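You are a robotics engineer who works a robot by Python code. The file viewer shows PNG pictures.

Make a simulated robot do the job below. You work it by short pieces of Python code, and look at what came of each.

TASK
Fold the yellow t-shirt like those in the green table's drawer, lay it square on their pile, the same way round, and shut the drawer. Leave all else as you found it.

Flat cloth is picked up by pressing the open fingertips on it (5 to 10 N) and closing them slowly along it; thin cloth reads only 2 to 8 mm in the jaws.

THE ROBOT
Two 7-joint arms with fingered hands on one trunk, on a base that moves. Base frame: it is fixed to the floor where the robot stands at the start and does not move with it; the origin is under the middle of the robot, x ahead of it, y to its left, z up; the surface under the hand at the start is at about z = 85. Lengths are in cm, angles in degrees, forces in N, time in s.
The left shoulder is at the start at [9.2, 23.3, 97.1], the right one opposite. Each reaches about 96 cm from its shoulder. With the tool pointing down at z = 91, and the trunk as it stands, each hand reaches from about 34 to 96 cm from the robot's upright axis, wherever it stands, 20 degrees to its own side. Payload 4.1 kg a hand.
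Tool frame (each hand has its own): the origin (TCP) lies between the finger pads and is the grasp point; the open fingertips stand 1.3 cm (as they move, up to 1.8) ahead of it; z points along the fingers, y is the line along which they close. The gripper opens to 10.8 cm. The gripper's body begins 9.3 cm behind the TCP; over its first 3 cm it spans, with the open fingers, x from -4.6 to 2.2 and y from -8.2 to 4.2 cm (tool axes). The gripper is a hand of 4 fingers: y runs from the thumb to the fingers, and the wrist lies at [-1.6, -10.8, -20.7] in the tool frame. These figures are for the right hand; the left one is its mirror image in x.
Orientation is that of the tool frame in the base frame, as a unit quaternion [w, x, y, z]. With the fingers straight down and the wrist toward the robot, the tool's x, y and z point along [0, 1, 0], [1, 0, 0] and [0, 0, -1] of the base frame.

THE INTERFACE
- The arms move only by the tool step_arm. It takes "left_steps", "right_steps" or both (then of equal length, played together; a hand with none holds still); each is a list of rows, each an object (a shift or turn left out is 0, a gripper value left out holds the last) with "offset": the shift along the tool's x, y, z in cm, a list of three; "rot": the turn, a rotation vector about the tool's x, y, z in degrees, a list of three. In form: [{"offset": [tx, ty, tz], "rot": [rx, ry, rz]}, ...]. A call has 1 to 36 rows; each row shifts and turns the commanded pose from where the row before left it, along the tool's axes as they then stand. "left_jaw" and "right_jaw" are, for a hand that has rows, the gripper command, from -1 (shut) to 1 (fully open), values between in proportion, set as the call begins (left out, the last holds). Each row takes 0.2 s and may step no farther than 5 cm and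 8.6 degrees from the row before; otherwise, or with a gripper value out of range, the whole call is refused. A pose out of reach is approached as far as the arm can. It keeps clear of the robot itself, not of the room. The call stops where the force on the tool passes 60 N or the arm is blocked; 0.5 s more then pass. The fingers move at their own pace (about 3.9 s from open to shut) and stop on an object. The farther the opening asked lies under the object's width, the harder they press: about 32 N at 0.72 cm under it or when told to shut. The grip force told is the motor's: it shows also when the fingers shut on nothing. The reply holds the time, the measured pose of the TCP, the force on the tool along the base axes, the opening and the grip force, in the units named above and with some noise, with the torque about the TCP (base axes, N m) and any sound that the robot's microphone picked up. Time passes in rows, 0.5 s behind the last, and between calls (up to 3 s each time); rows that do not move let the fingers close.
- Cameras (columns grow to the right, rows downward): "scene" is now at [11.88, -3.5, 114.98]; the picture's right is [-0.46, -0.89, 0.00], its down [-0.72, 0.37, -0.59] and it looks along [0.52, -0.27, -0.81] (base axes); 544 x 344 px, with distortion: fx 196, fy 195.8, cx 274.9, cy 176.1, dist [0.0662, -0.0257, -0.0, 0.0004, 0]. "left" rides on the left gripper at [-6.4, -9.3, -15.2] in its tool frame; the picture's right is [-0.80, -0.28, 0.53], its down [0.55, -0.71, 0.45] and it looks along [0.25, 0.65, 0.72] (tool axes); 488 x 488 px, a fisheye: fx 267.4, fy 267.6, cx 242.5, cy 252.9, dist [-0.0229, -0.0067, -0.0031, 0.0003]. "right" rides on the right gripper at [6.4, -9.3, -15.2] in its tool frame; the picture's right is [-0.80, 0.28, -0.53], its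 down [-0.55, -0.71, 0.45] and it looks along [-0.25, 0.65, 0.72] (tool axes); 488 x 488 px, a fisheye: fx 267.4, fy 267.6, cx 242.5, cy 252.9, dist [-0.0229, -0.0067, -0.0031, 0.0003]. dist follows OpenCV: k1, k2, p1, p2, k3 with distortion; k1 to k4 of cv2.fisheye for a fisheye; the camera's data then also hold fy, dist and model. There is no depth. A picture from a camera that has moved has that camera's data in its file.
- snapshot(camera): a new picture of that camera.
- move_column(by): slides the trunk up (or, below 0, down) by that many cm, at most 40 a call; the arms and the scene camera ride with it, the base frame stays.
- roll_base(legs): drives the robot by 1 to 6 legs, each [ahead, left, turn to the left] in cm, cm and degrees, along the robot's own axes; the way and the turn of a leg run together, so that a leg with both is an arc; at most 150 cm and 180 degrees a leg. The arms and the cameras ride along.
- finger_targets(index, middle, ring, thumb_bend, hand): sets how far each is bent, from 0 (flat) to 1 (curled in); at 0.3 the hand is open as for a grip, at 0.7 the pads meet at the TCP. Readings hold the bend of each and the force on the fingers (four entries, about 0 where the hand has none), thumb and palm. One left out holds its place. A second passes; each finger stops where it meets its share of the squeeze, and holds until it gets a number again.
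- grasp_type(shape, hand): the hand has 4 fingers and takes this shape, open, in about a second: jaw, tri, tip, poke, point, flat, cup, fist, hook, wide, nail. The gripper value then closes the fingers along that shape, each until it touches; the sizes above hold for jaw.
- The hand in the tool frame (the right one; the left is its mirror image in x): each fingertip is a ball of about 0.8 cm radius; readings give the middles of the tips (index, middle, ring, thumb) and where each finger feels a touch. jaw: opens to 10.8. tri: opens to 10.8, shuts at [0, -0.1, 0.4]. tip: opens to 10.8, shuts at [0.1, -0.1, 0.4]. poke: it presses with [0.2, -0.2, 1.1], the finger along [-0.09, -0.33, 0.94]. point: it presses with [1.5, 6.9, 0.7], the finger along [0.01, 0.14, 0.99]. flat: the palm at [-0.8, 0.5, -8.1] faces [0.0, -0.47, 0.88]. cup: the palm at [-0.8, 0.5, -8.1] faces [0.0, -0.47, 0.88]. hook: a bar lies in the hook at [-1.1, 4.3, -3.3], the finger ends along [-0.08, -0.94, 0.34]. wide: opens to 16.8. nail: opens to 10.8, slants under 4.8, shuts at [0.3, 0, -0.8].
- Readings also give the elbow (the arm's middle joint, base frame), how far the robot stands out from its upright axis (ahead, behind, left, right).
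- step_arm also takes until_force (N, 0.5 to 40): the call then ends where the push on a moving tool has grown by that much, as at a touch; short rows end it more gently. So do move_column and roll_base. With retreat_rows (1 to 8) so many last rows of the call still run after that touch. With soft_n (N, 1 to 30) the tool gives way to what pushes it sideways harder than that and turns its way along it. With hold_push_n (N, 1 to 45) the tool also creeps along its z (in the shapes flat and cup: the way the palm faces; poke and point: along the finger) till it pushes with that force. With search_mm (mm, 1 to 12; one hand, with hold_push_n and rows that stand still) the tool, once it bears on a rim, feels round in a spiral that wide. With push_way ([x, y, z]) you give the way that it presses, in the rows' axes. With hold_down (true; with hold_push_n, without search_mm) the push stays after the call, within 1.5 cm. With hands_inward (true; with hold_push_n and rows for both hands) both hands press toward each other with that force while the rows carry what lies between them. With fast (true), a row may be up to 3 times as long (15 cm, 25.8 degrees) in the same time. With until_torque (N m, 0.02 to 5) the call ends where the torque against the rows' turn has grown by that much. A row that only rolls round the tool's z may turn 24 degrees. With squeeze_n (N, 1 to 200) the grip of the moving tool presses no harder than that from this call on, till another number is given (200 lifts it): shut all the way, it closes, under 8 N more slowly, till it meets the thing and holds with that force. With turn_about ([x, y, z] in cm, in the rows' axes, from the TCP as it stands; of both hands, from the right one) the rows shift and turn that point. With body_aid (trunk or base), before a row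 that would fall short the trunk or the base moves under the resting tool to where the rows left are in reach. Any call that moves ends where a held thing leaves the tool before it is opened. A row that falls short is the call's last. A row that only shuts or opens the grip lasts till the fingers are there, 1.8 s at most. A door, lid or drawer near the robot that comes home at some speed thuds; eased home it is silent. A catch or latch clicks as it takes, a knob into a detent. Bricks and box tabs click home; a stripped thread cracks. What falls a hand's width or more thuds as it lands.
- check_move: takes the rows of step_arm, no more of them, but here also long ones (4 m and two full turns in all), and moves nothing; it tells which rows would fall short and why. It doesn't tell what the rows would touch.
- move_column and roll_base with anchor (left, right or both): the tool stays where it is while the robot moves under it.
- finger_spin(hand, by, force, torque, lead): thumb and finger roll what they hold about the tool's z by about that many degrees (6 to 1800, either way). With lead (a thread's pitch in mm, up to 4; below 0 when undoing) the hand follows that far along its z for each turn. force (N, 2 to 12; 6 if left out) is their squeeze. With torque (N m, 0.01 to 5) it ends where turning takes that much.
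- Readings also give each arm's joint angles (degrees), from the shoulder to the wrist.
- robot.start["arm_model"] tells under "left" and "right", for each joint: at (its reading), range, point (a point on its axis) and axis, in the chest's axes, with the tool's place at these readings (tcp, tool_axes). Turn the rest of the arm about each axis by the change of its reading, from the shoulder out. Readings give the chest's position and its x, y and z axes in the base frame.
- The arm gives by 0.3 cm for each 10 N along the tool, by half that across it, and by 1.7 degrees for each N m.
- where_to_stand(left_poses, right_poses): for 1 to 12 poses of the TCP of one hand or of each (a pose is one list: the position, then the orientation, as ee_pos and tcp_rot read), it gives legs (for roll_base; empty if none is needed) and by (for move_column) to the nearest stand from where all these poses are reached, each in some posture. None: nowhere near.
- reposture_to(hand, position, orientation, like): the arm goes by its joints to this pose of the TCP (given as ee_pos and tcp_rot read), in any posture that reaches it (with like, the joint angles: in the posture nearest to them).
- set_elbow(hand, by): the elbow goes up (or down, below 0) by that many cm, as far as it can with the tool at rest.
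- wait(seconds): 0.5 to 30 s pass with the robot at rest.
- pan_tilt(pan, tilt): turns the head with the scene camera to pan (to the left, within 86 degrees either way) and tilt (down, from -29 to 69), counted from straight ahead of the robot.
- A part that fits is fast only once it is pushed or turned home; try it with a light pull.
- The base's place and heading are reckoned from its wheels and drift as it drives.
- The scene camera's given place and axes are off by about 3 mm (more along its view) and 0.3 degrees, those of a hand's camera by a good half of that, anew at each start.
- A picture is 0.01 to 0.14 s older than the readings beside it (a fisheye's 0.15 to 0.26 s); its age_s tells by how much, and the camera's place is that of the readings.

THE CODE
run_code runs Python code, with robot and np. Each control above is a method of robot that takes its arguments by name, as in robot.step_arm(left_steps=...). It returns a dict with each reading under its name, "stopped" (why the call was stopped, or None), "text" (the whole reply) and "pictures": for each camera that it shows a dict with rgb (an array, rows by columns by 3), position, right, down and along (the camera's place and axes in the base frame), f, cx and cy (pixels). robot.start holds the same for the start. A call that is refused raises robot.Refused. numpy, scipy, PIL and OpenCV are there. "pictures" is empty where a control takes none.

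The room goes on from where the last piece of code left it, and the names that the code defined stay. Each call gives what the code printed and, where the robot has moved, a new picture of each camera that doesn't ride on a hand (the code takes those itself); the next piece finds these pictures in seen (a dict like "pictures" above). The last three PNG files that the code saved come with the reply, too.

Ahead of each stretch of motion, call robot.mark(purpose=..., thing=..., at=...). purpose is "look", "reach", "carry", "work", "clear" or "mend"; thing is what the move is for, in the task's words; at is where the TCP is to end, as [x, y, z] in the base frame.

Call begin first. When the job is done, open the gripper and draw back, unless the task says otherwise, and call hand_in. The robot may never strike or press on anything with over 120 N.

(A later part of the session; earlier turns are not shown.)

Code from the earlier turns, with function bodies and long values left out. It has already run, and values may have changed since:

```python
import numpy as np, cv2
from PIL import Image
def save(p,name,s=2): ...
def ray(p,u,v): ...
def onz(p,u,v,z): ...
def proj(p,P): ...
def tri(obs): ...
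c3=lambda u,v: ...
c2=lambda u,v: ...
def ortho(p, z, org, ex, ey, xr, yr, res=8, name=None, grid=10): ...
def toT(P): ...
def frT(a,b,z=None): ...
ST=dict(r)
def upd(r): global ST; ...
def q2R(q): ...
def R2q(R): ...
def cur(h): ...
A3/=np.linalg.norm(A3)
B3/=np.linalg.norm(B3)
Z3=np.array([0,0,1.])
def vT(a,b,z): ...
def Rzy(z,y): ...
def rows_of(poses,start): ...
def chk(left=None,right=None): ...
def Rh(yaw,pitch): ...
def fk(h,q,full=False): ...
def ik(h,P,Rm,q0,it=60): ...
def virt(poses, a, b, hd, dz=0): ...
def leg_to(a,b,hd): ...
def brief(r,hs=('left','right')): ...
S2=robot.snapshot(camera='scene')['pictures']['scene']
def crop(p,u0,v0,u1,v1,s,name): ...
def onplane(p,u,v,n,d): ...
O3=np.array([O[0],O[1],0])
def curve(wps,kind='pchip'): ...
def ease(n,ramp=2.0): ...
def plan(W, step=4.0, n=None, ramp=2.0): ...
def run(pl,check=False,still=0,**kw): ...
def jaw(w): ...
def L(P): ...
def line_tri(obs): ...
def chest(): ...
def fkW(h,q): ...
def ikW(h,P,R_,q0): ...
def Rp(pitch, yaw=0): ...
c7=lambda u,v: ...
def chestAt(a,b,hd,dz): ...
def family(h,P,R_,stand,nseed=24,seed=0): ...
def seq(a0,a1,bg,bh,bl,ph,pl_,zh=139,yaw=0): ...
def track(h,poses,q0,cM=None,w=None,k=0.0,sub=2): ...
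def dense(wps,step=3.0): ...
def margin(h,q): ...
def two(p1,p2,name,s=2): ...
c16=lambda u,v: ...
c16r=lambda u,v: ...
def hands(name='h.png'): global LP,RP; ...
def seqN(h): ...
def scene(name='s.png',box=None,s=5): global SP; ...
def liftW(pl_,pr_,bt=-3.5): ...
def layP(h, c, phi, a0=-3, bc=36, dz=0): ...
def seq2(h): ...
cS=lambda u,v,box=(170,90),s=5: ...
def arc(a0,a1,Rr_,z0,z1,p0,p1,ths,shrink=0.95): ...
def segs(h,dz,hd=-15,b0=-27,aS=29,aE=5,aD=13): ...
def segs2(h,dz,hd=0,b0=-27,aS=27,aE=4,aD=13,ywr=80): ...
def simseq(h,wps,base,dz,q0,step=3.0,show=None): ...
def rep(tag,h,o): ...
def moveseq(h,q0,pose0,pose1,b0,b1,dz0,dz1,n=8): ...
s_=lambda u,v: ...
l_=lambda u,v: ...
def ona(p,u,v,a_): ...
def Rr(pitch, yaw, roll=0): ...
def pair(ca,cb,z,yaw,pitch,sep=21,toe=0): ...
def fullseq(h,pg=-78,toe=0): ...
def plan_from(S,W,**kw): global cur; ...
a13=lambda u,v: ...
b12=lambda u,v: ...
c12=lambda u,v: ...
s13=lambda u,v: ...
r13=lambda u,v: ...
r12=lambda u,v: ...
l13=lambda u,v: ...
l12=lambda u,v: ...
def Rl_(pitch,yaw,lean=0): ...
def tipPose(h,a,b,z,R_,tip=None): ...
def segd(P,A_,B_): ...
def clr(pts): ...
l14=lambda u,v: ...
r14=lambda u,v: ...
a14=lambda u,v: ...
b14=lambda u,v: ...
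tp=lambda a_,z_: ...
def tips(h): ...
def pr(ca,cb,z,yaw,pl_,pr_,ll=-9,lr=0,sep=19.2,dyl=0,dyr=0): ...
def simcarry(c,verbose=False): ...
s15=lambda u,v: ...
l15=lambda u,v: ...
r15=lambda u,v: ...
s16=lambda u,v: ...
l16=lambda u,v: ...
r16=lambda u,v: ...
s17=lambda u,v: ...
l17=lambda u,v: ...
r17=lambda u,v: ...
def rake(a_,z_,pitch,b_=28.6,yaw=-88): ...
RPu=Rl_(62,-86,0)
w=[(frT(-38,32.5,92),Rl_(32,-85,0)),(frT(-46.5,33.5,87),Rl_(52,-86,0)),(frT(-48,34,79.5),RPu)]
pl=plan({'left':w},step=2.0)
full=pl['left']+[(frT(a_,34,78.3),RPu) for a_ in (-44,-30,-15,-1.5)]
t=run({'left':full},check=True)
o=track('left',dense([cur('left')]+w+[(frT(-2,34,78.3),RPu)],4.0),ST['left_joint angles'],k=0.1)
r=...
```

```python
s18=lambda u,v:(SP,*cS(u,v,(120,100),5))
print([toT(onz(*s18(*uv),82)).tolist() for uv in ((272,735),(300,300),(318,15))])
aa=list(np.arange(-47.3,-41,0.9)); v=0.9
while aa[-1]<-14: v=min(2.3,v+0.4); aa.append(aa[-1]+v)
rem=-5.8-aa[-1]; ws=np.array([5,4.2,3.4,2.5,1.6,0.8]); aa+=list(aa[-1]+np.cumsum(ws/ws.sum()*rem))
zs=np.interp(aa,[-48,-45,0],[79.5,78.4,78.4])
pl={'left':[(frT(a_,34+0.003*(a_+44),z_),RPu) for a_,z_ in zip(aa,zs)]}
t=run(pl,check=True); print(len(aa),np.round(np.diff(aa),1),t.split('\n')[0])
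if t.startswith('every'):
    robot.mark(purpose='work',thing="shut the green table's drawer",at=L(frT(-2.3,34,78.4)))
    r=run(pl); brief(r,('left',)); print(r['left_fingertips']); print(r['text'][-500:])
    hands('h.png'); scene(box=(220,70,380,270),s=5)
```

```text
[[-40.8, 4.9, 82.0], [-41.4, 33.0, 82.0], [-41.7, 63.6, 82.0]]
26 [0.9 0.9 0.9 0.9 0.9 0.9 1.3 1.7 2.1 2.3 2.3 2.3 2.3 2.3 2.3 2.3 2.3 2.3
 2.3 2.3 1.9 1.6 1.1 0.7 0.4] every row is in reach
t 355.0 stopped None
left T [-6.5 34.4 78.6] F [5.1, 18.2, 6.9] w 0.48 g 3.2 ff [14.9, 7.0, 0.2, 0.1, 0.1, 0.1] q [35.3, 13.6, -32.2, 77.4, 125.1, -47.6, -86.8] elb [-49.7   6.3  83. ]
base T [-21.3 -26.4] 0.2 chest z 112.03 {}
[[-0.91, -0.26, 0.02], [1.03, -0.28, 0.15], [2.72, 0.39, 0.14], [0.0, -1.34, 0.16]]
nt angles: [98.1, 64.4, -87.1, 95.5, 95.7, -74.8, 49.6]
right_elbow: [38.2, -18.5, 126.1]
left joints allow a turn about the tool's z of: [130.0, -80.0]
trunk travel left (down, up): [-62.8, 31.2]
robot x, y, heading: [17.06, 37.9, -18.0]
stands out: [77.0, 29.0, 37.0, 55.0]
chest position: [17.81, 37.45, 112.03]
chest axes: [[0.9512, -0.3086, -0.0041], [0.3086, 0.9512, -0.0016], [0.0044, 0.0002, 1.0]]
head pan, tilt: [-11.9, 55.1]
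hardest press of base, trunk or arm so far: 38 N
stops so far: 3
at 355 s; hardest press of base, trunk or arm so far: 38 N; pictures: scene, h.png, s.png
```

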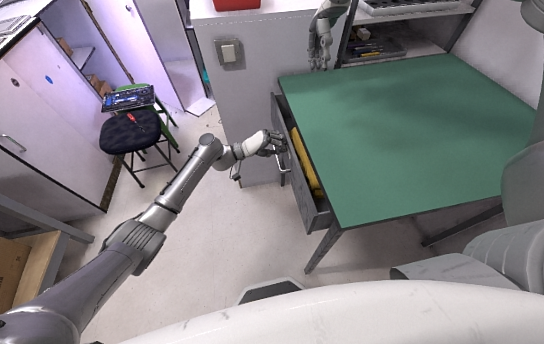

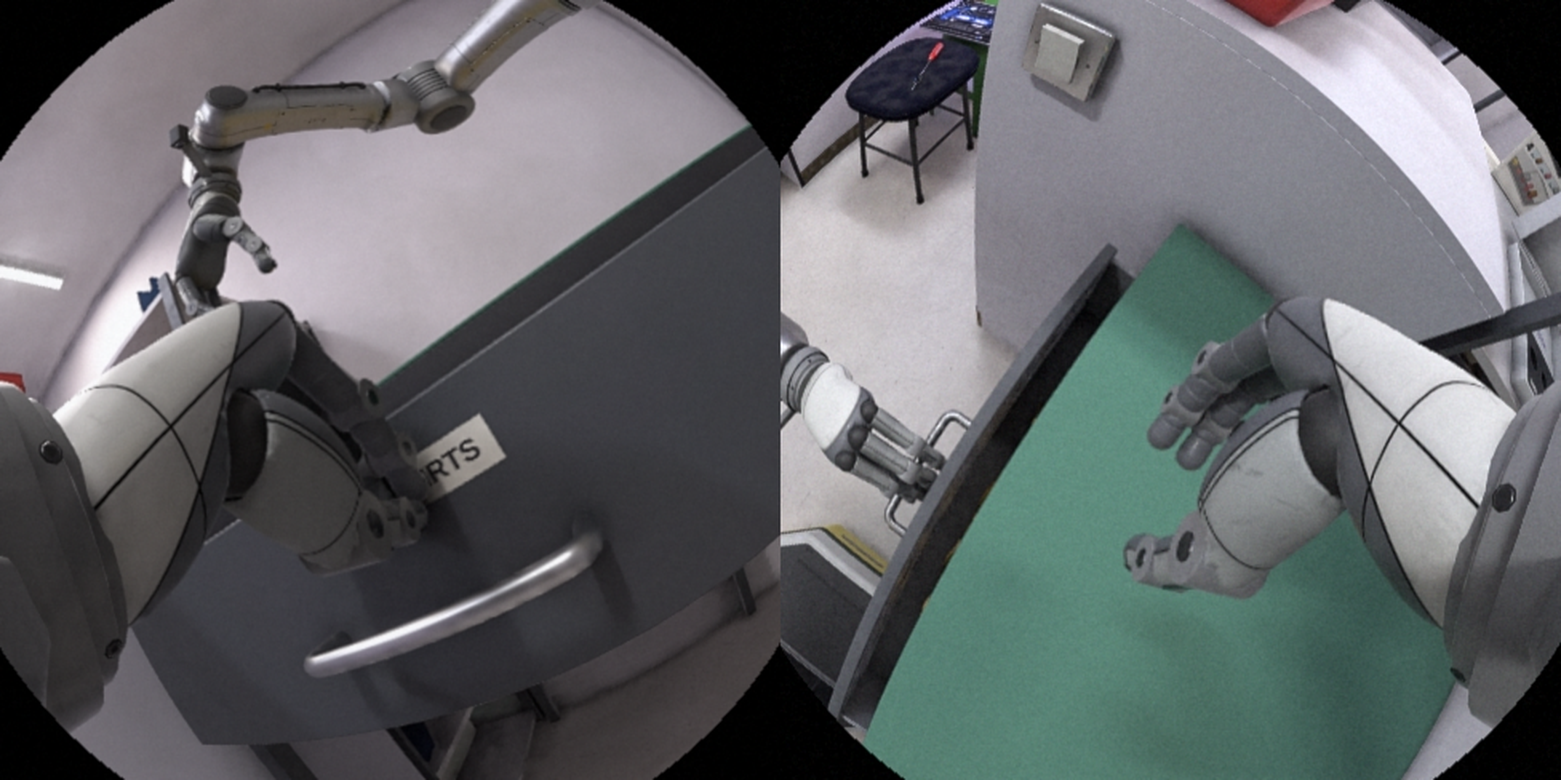

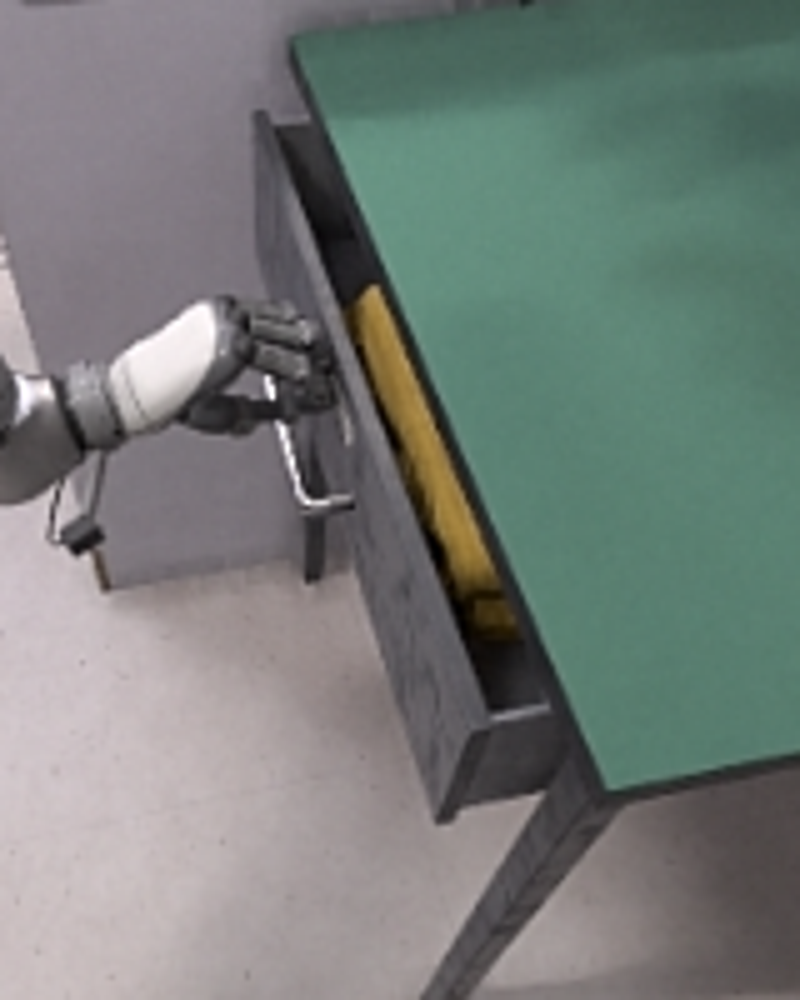

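```python
P0,R0=cur('left'); T0=toT(P0)
print(r['text'][:700])
rows=[{'offset':[float(x) for x in R0.inv().apply(vT(0.5,0,0))]} for i in range(15)]
robot.mark(purpose='work',thing="shut the green table's drawer",at=L(frT(-1.3,34.3,78.5)))
r=upd(robot.step_arm(left_steps=rows,until_force=12)); brief(r,('left',)); print(r['left_fingertips']); print(r['text'][:400])
hands('h.png'); scene(box=(220,70,380,270),s=5)
```

```text
t: 355.0
left_ee_pos: [70.22, 4.86, 78.65]
left_tcp_rot: [0.513, 0.849, -0.105, -0.063]
left_wrist_force: [5.1, 18.2, 6.9]
left_moment: [0.67, -0.22, -0.03]
left_width: 0.48
left_grip_force: 3.2
left_shape: jaw
left_bend: [0.73, 0.73, 0.71, 0.64]
left_finger forces: [14.9, 7.0, 0.2, 0.1, 0.1, 0.1]
left_fingertips: [[-0.91, -0.26, 0.02], [1.03, -0.28, 0.15], [2.72, 0.39, 0.14], [0.0, -1.34, 0.16]]
left_touch: [[-0.42, -0.1, 0.72], [0.88, 1.88, 0.01], -, -]
left_joint angles: [35.3, 13.6, -32.2, 77.4, 125.1, -47.6, -86.8]
left_elbow: [57.0, 54.7, 83.0]
right_ee_pos: [74.74, -8.51, 102.13]
right_tcp_rot: [-0.149, 0.786, 0.589, -0.113]
right_wrist_force: [-0.5, -0.9, -0.7]
right_moment: [0.03, 0
t 358.2 stopped stopped in row 14 (left hand): the force on the tool changed by as much as was asked; the commanded pose now lies on the row's line, as far along as the tool got
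left T [-1.4 34.5 78.6] F [4.4, 9.6, 1.2] w 0.64 g 2.7 ff [8.8, 4.4, 0.0, 0.0, 0.0, 0.0] q [37.1, 7.6, -32.3, 73.2, 121.8, -45.8, -87.3] elb [-45.5   6.9  83.1]
base T [-21.3 -26.4] 0.2 chest z 112.02 {'heard': 'thud'}
[[-0.79, -0.2, 0.08], [1.06, -0.09, 0.21], [2.78, 0.38, 0.01], [0.0, -1.3, 0.05]]
t: 358.2
left_ee_pos: [68.73, -0.08, 78.58]
left_tcp_rot: [0.515, 0.849, -0.101, -0.062]
left_wrist_force: [4.4, 9.6, 1.2]
left_moment: [0.44, -0.21, -0.29]
left_width: 0.64
left_grip_force: 2.7
left_shape: jaw
left_bend: [0.73, 0.72, 0.71, 0.63]
left_finger forces: [8.8, 4.4, 0.0, 0.0, 0.0, 0.0]
left_fingertips: [[-0.79, -0.2, 0.08], [1.06, -0.09, 0.21], [2.78, 0.38, 0.01], [0.0, -1.3, 0.05]]
lef
at 359 s; hardest press of base, trunk or arm so far: 38 N; pictures: scene, h.png, s.png
```

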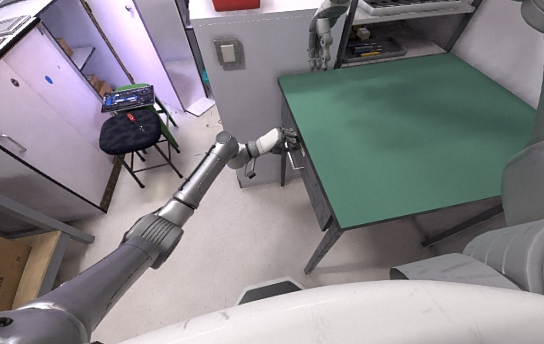

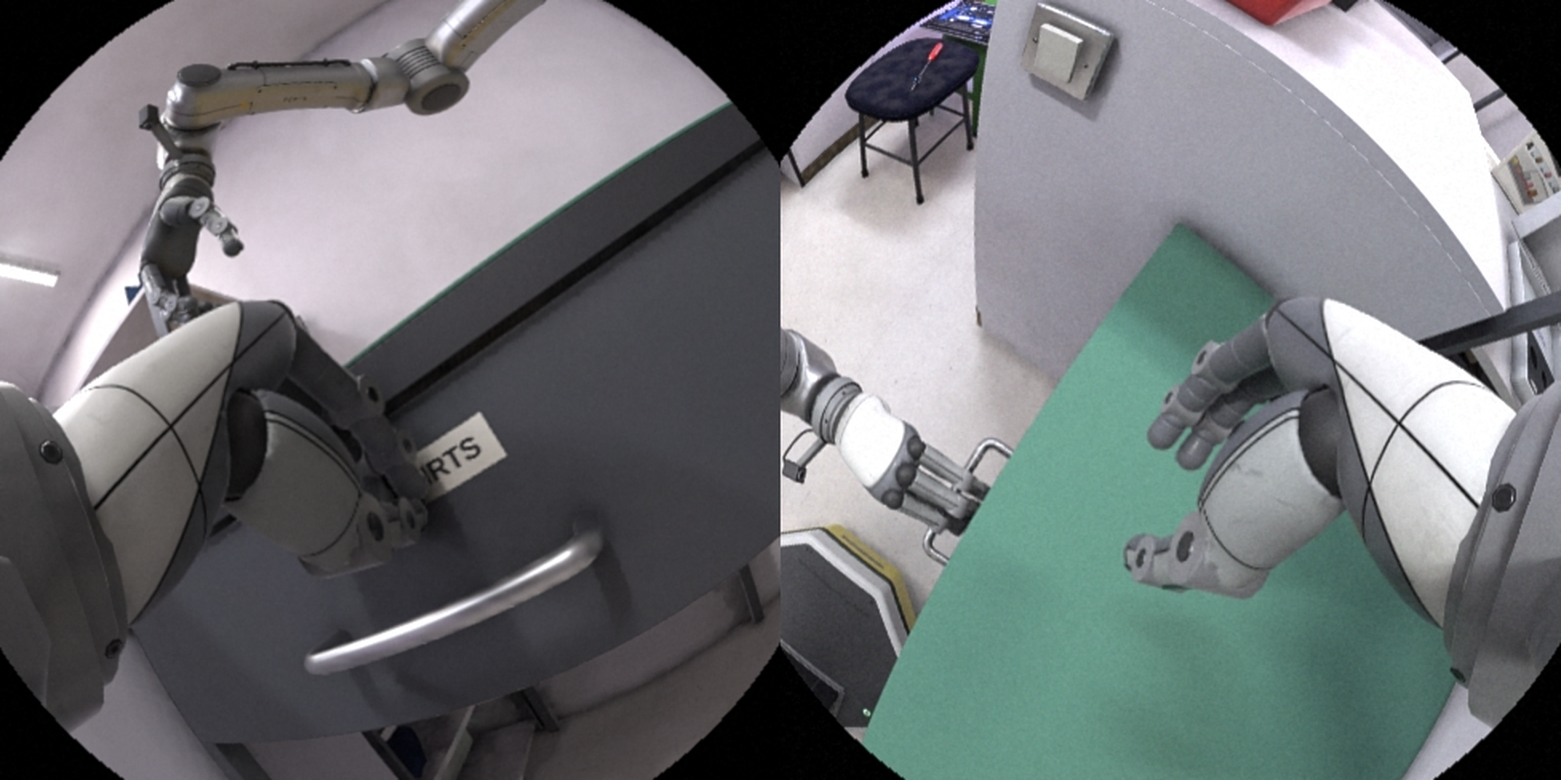

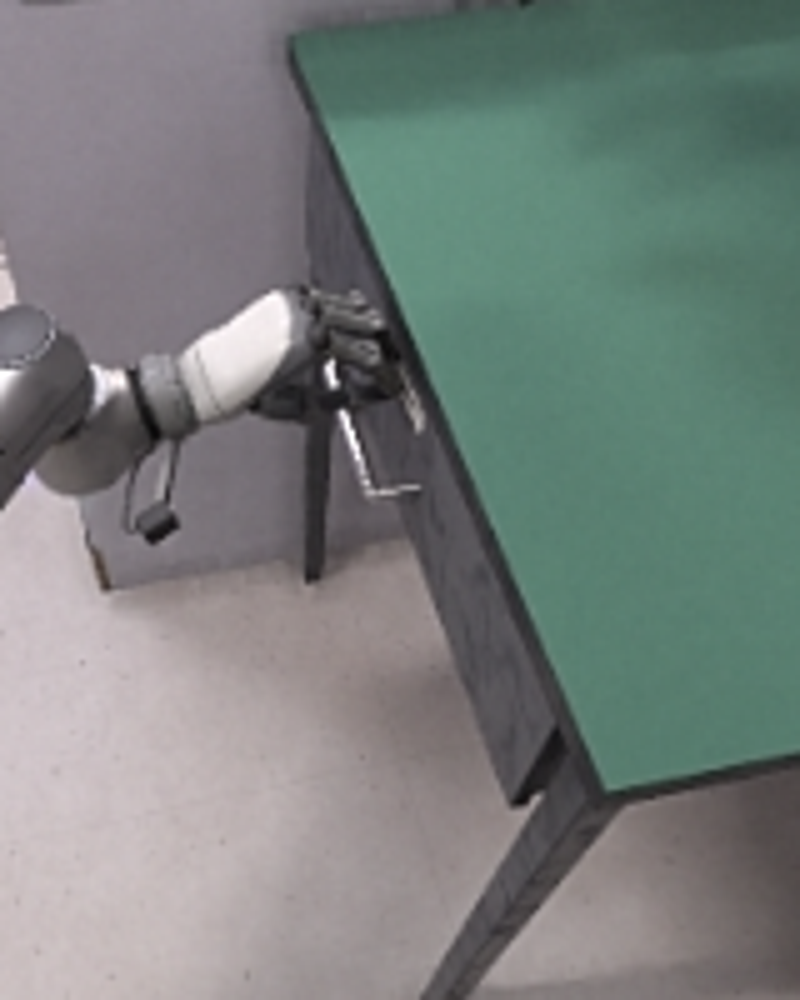

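```python
w={'left':[(frT(-9,34,79.5),RPu),(frT(-18,31,86),Rl_(50,-78,0)),(frT(-24,28,93),Rl_(38,-68,0))]}
pl=plan(w,step=2.2); n=len(pl['left'])
pl['right']=plan({'right':[(frT(4,38,104),cur('right')[1])]},n=n)['right']
t=run(pl,check=True); print(n,t.split('\n')[0])
if t.startswith('every'):
    robot.mark(purpose='clear',thing="green table's drawer",at=L(w['left'][-1][0]))
    r=run(pl,left_jaw=1,right_jaw=1); brief(r)
    hands('h.png'); scene()
    def onA(p,a_,name=None):
        bs=np.arange(-4,72,1/12); zs=np.arange(88,58,-1/12); Bq,Zq=np.meshgrid(bs,zs)
        P=O3*np.array([1,1,0])+a_*A3+Bq[...,None]*B3+Zq[...,None]*Z3
        uv=proj(p,P.reshape(-1,3)).reshape(Bq.shape+(2,)).astype(np.float32)
        return cv2.remap(np.asarray(p['rgb']).astype(np.uint8),uv[...,0],uv[...,1],cv2.INTER_CUBIC)
    a=ortho(S2,66,O3,A3,B3,(-12,16),(0,60),res=14,grid=5); b=ortho(SP,66,O3,A3,B3,(-12,16),(0,60),res=14,grid=5)
    Image.fromarray(np.hstack([a,b])).save('o.png')
```

```text
16 every row is in reach
t 362.5 stopped None
left T [-23.6  28.   93.1] F [0.2, -0.4, 1.9] w 10.43 g 0.1 ff [0.0, 0.0, 0.0, 0.1, 0.0, 0.1] q [36.6, 53.6, -45.3, 132.7, 55.5, -29.0, 10.8] elb [-72.    3.1  95.3]
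right T [  4.  38. 104.] F [0.0, -0.7, -0.9] w 10.43 g 0.0 ff [0.1, 0.0, 0.1, 0.0, 0.0, 0.1] q [100.1, 69.4, -85.9, 106.3, 96.2, -76.6, 55.8] elb [ 27.7   8.8 127.5]
base T [-21.3 -26.4] 0.2 chest z 112.1 {}
at 362 s; hardest press of base, trunk or arm so far: 38 N; pictures: scene, h.png, s.png, o.png
```

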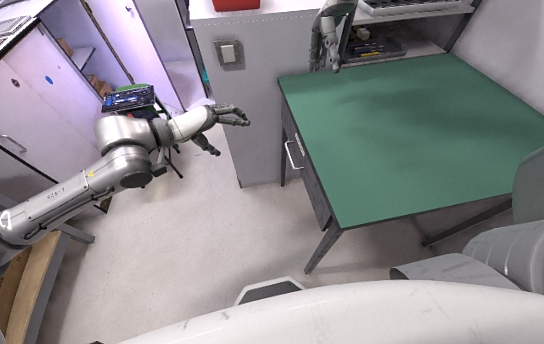

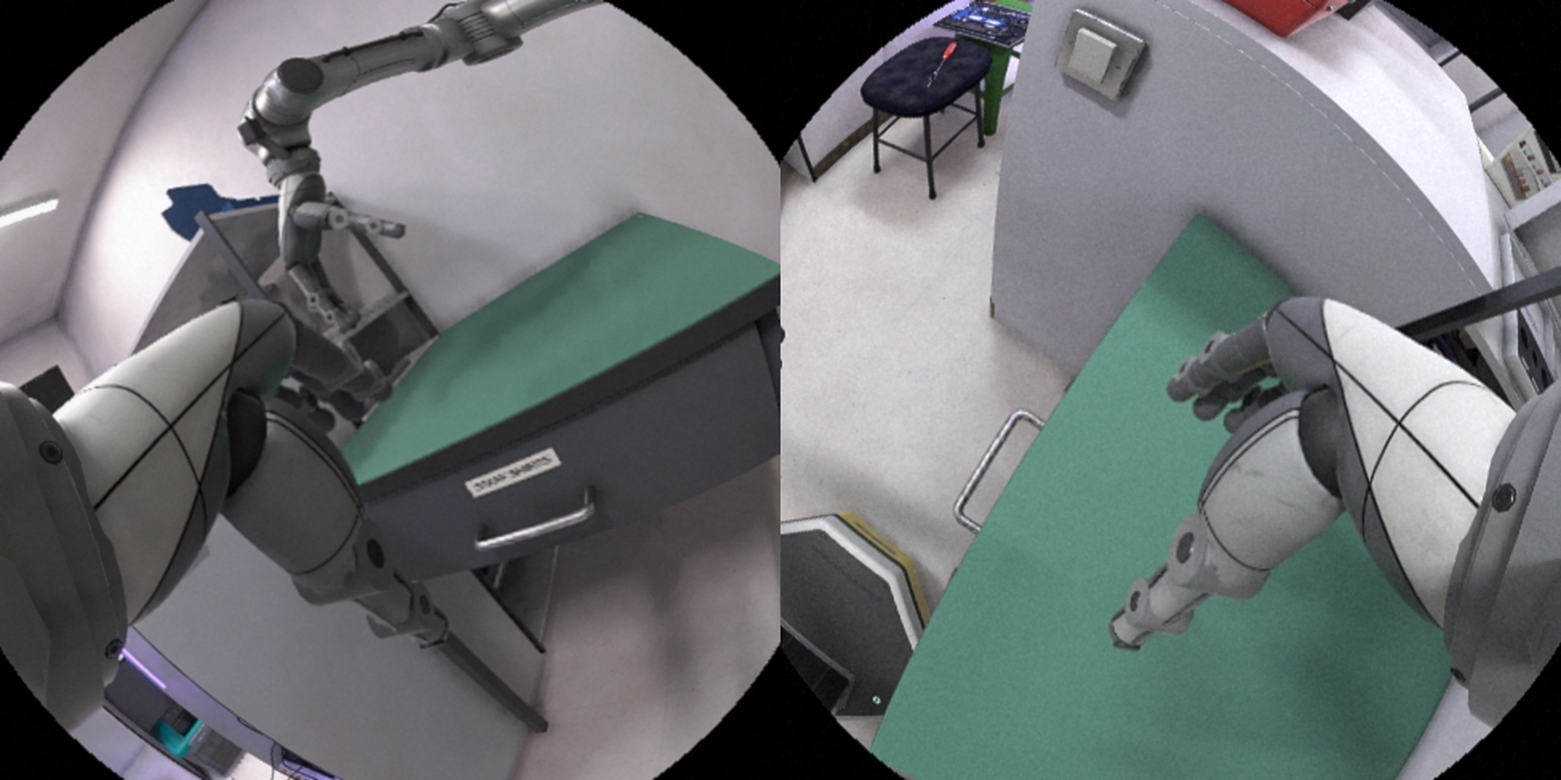

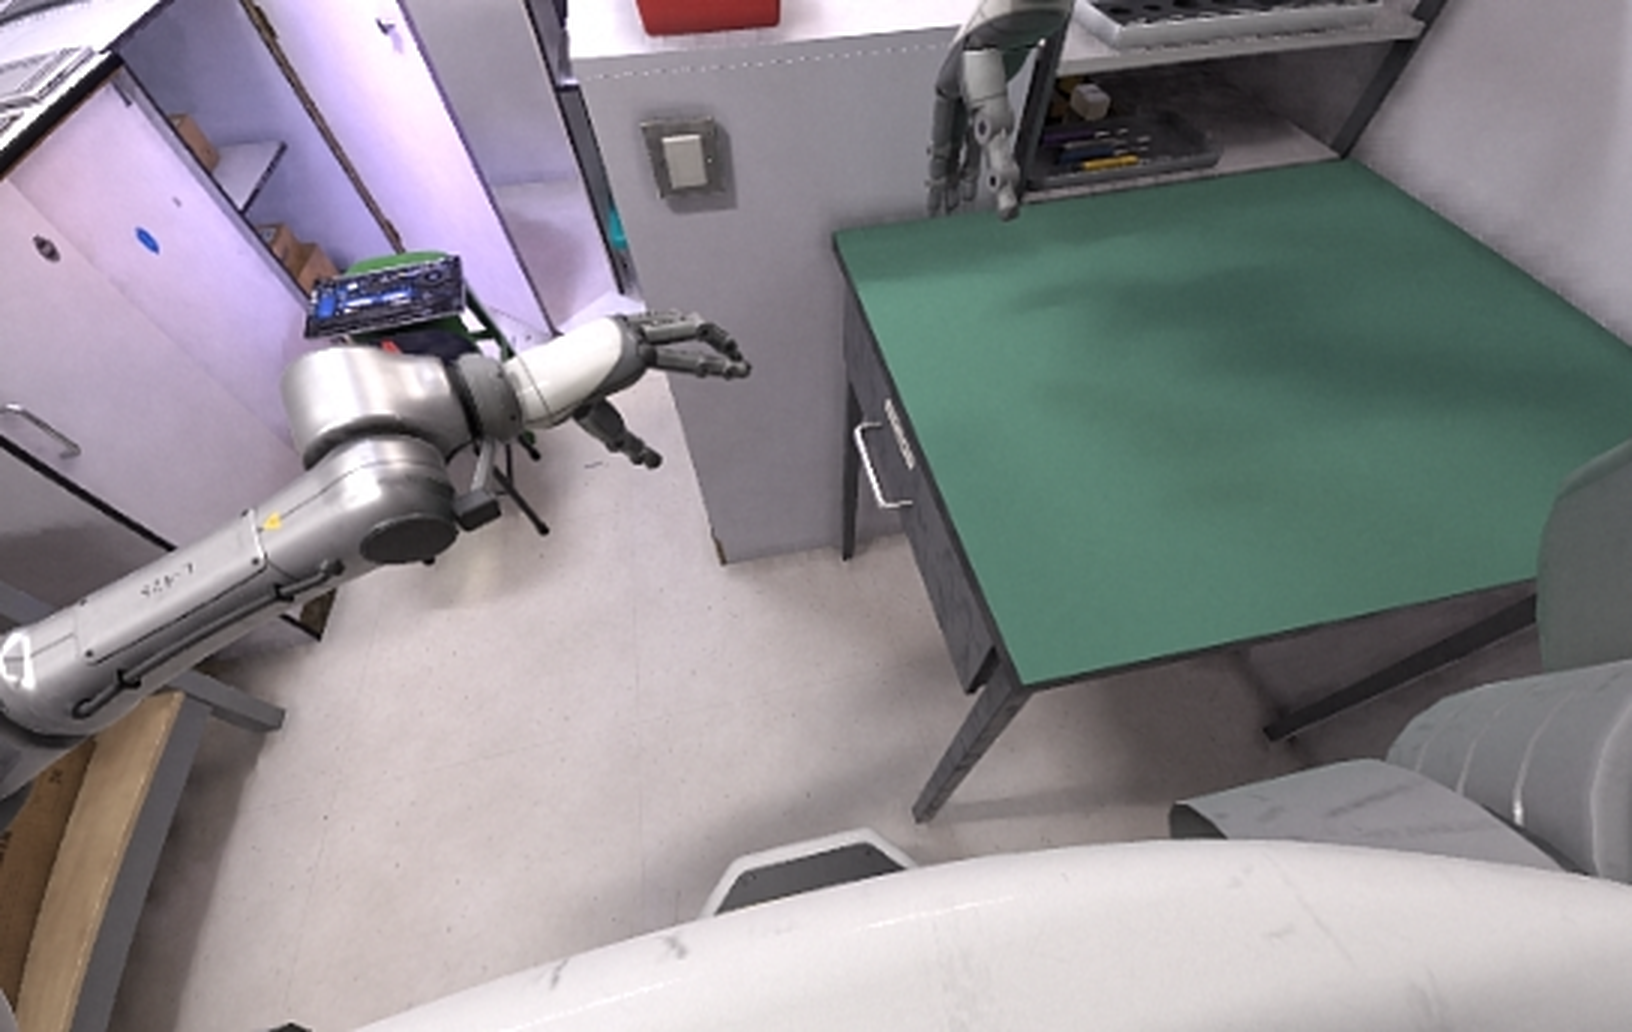

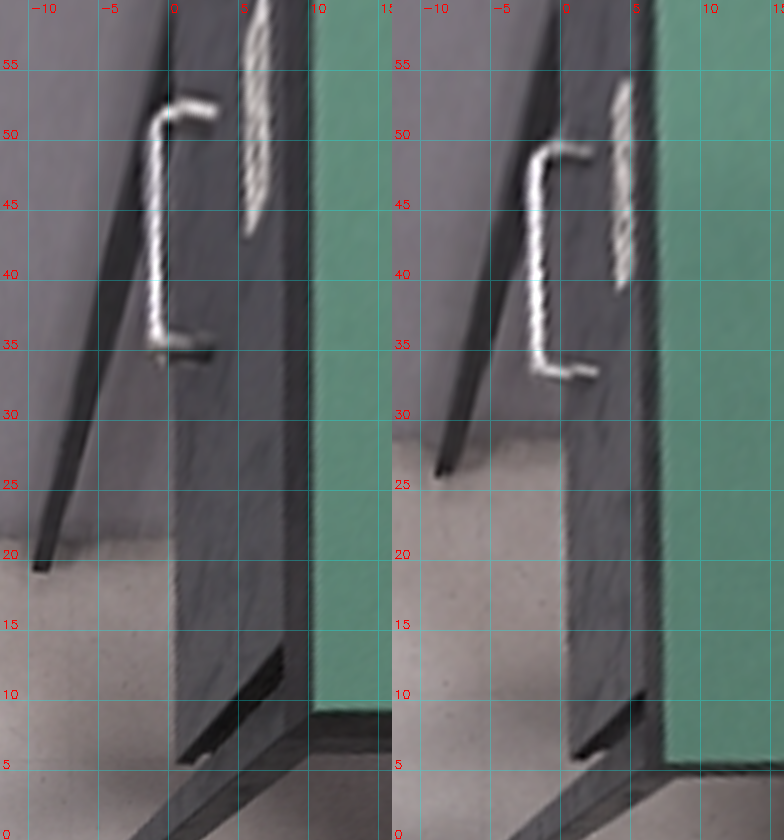

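Request:
hand_in()

```text
Handed in.
```

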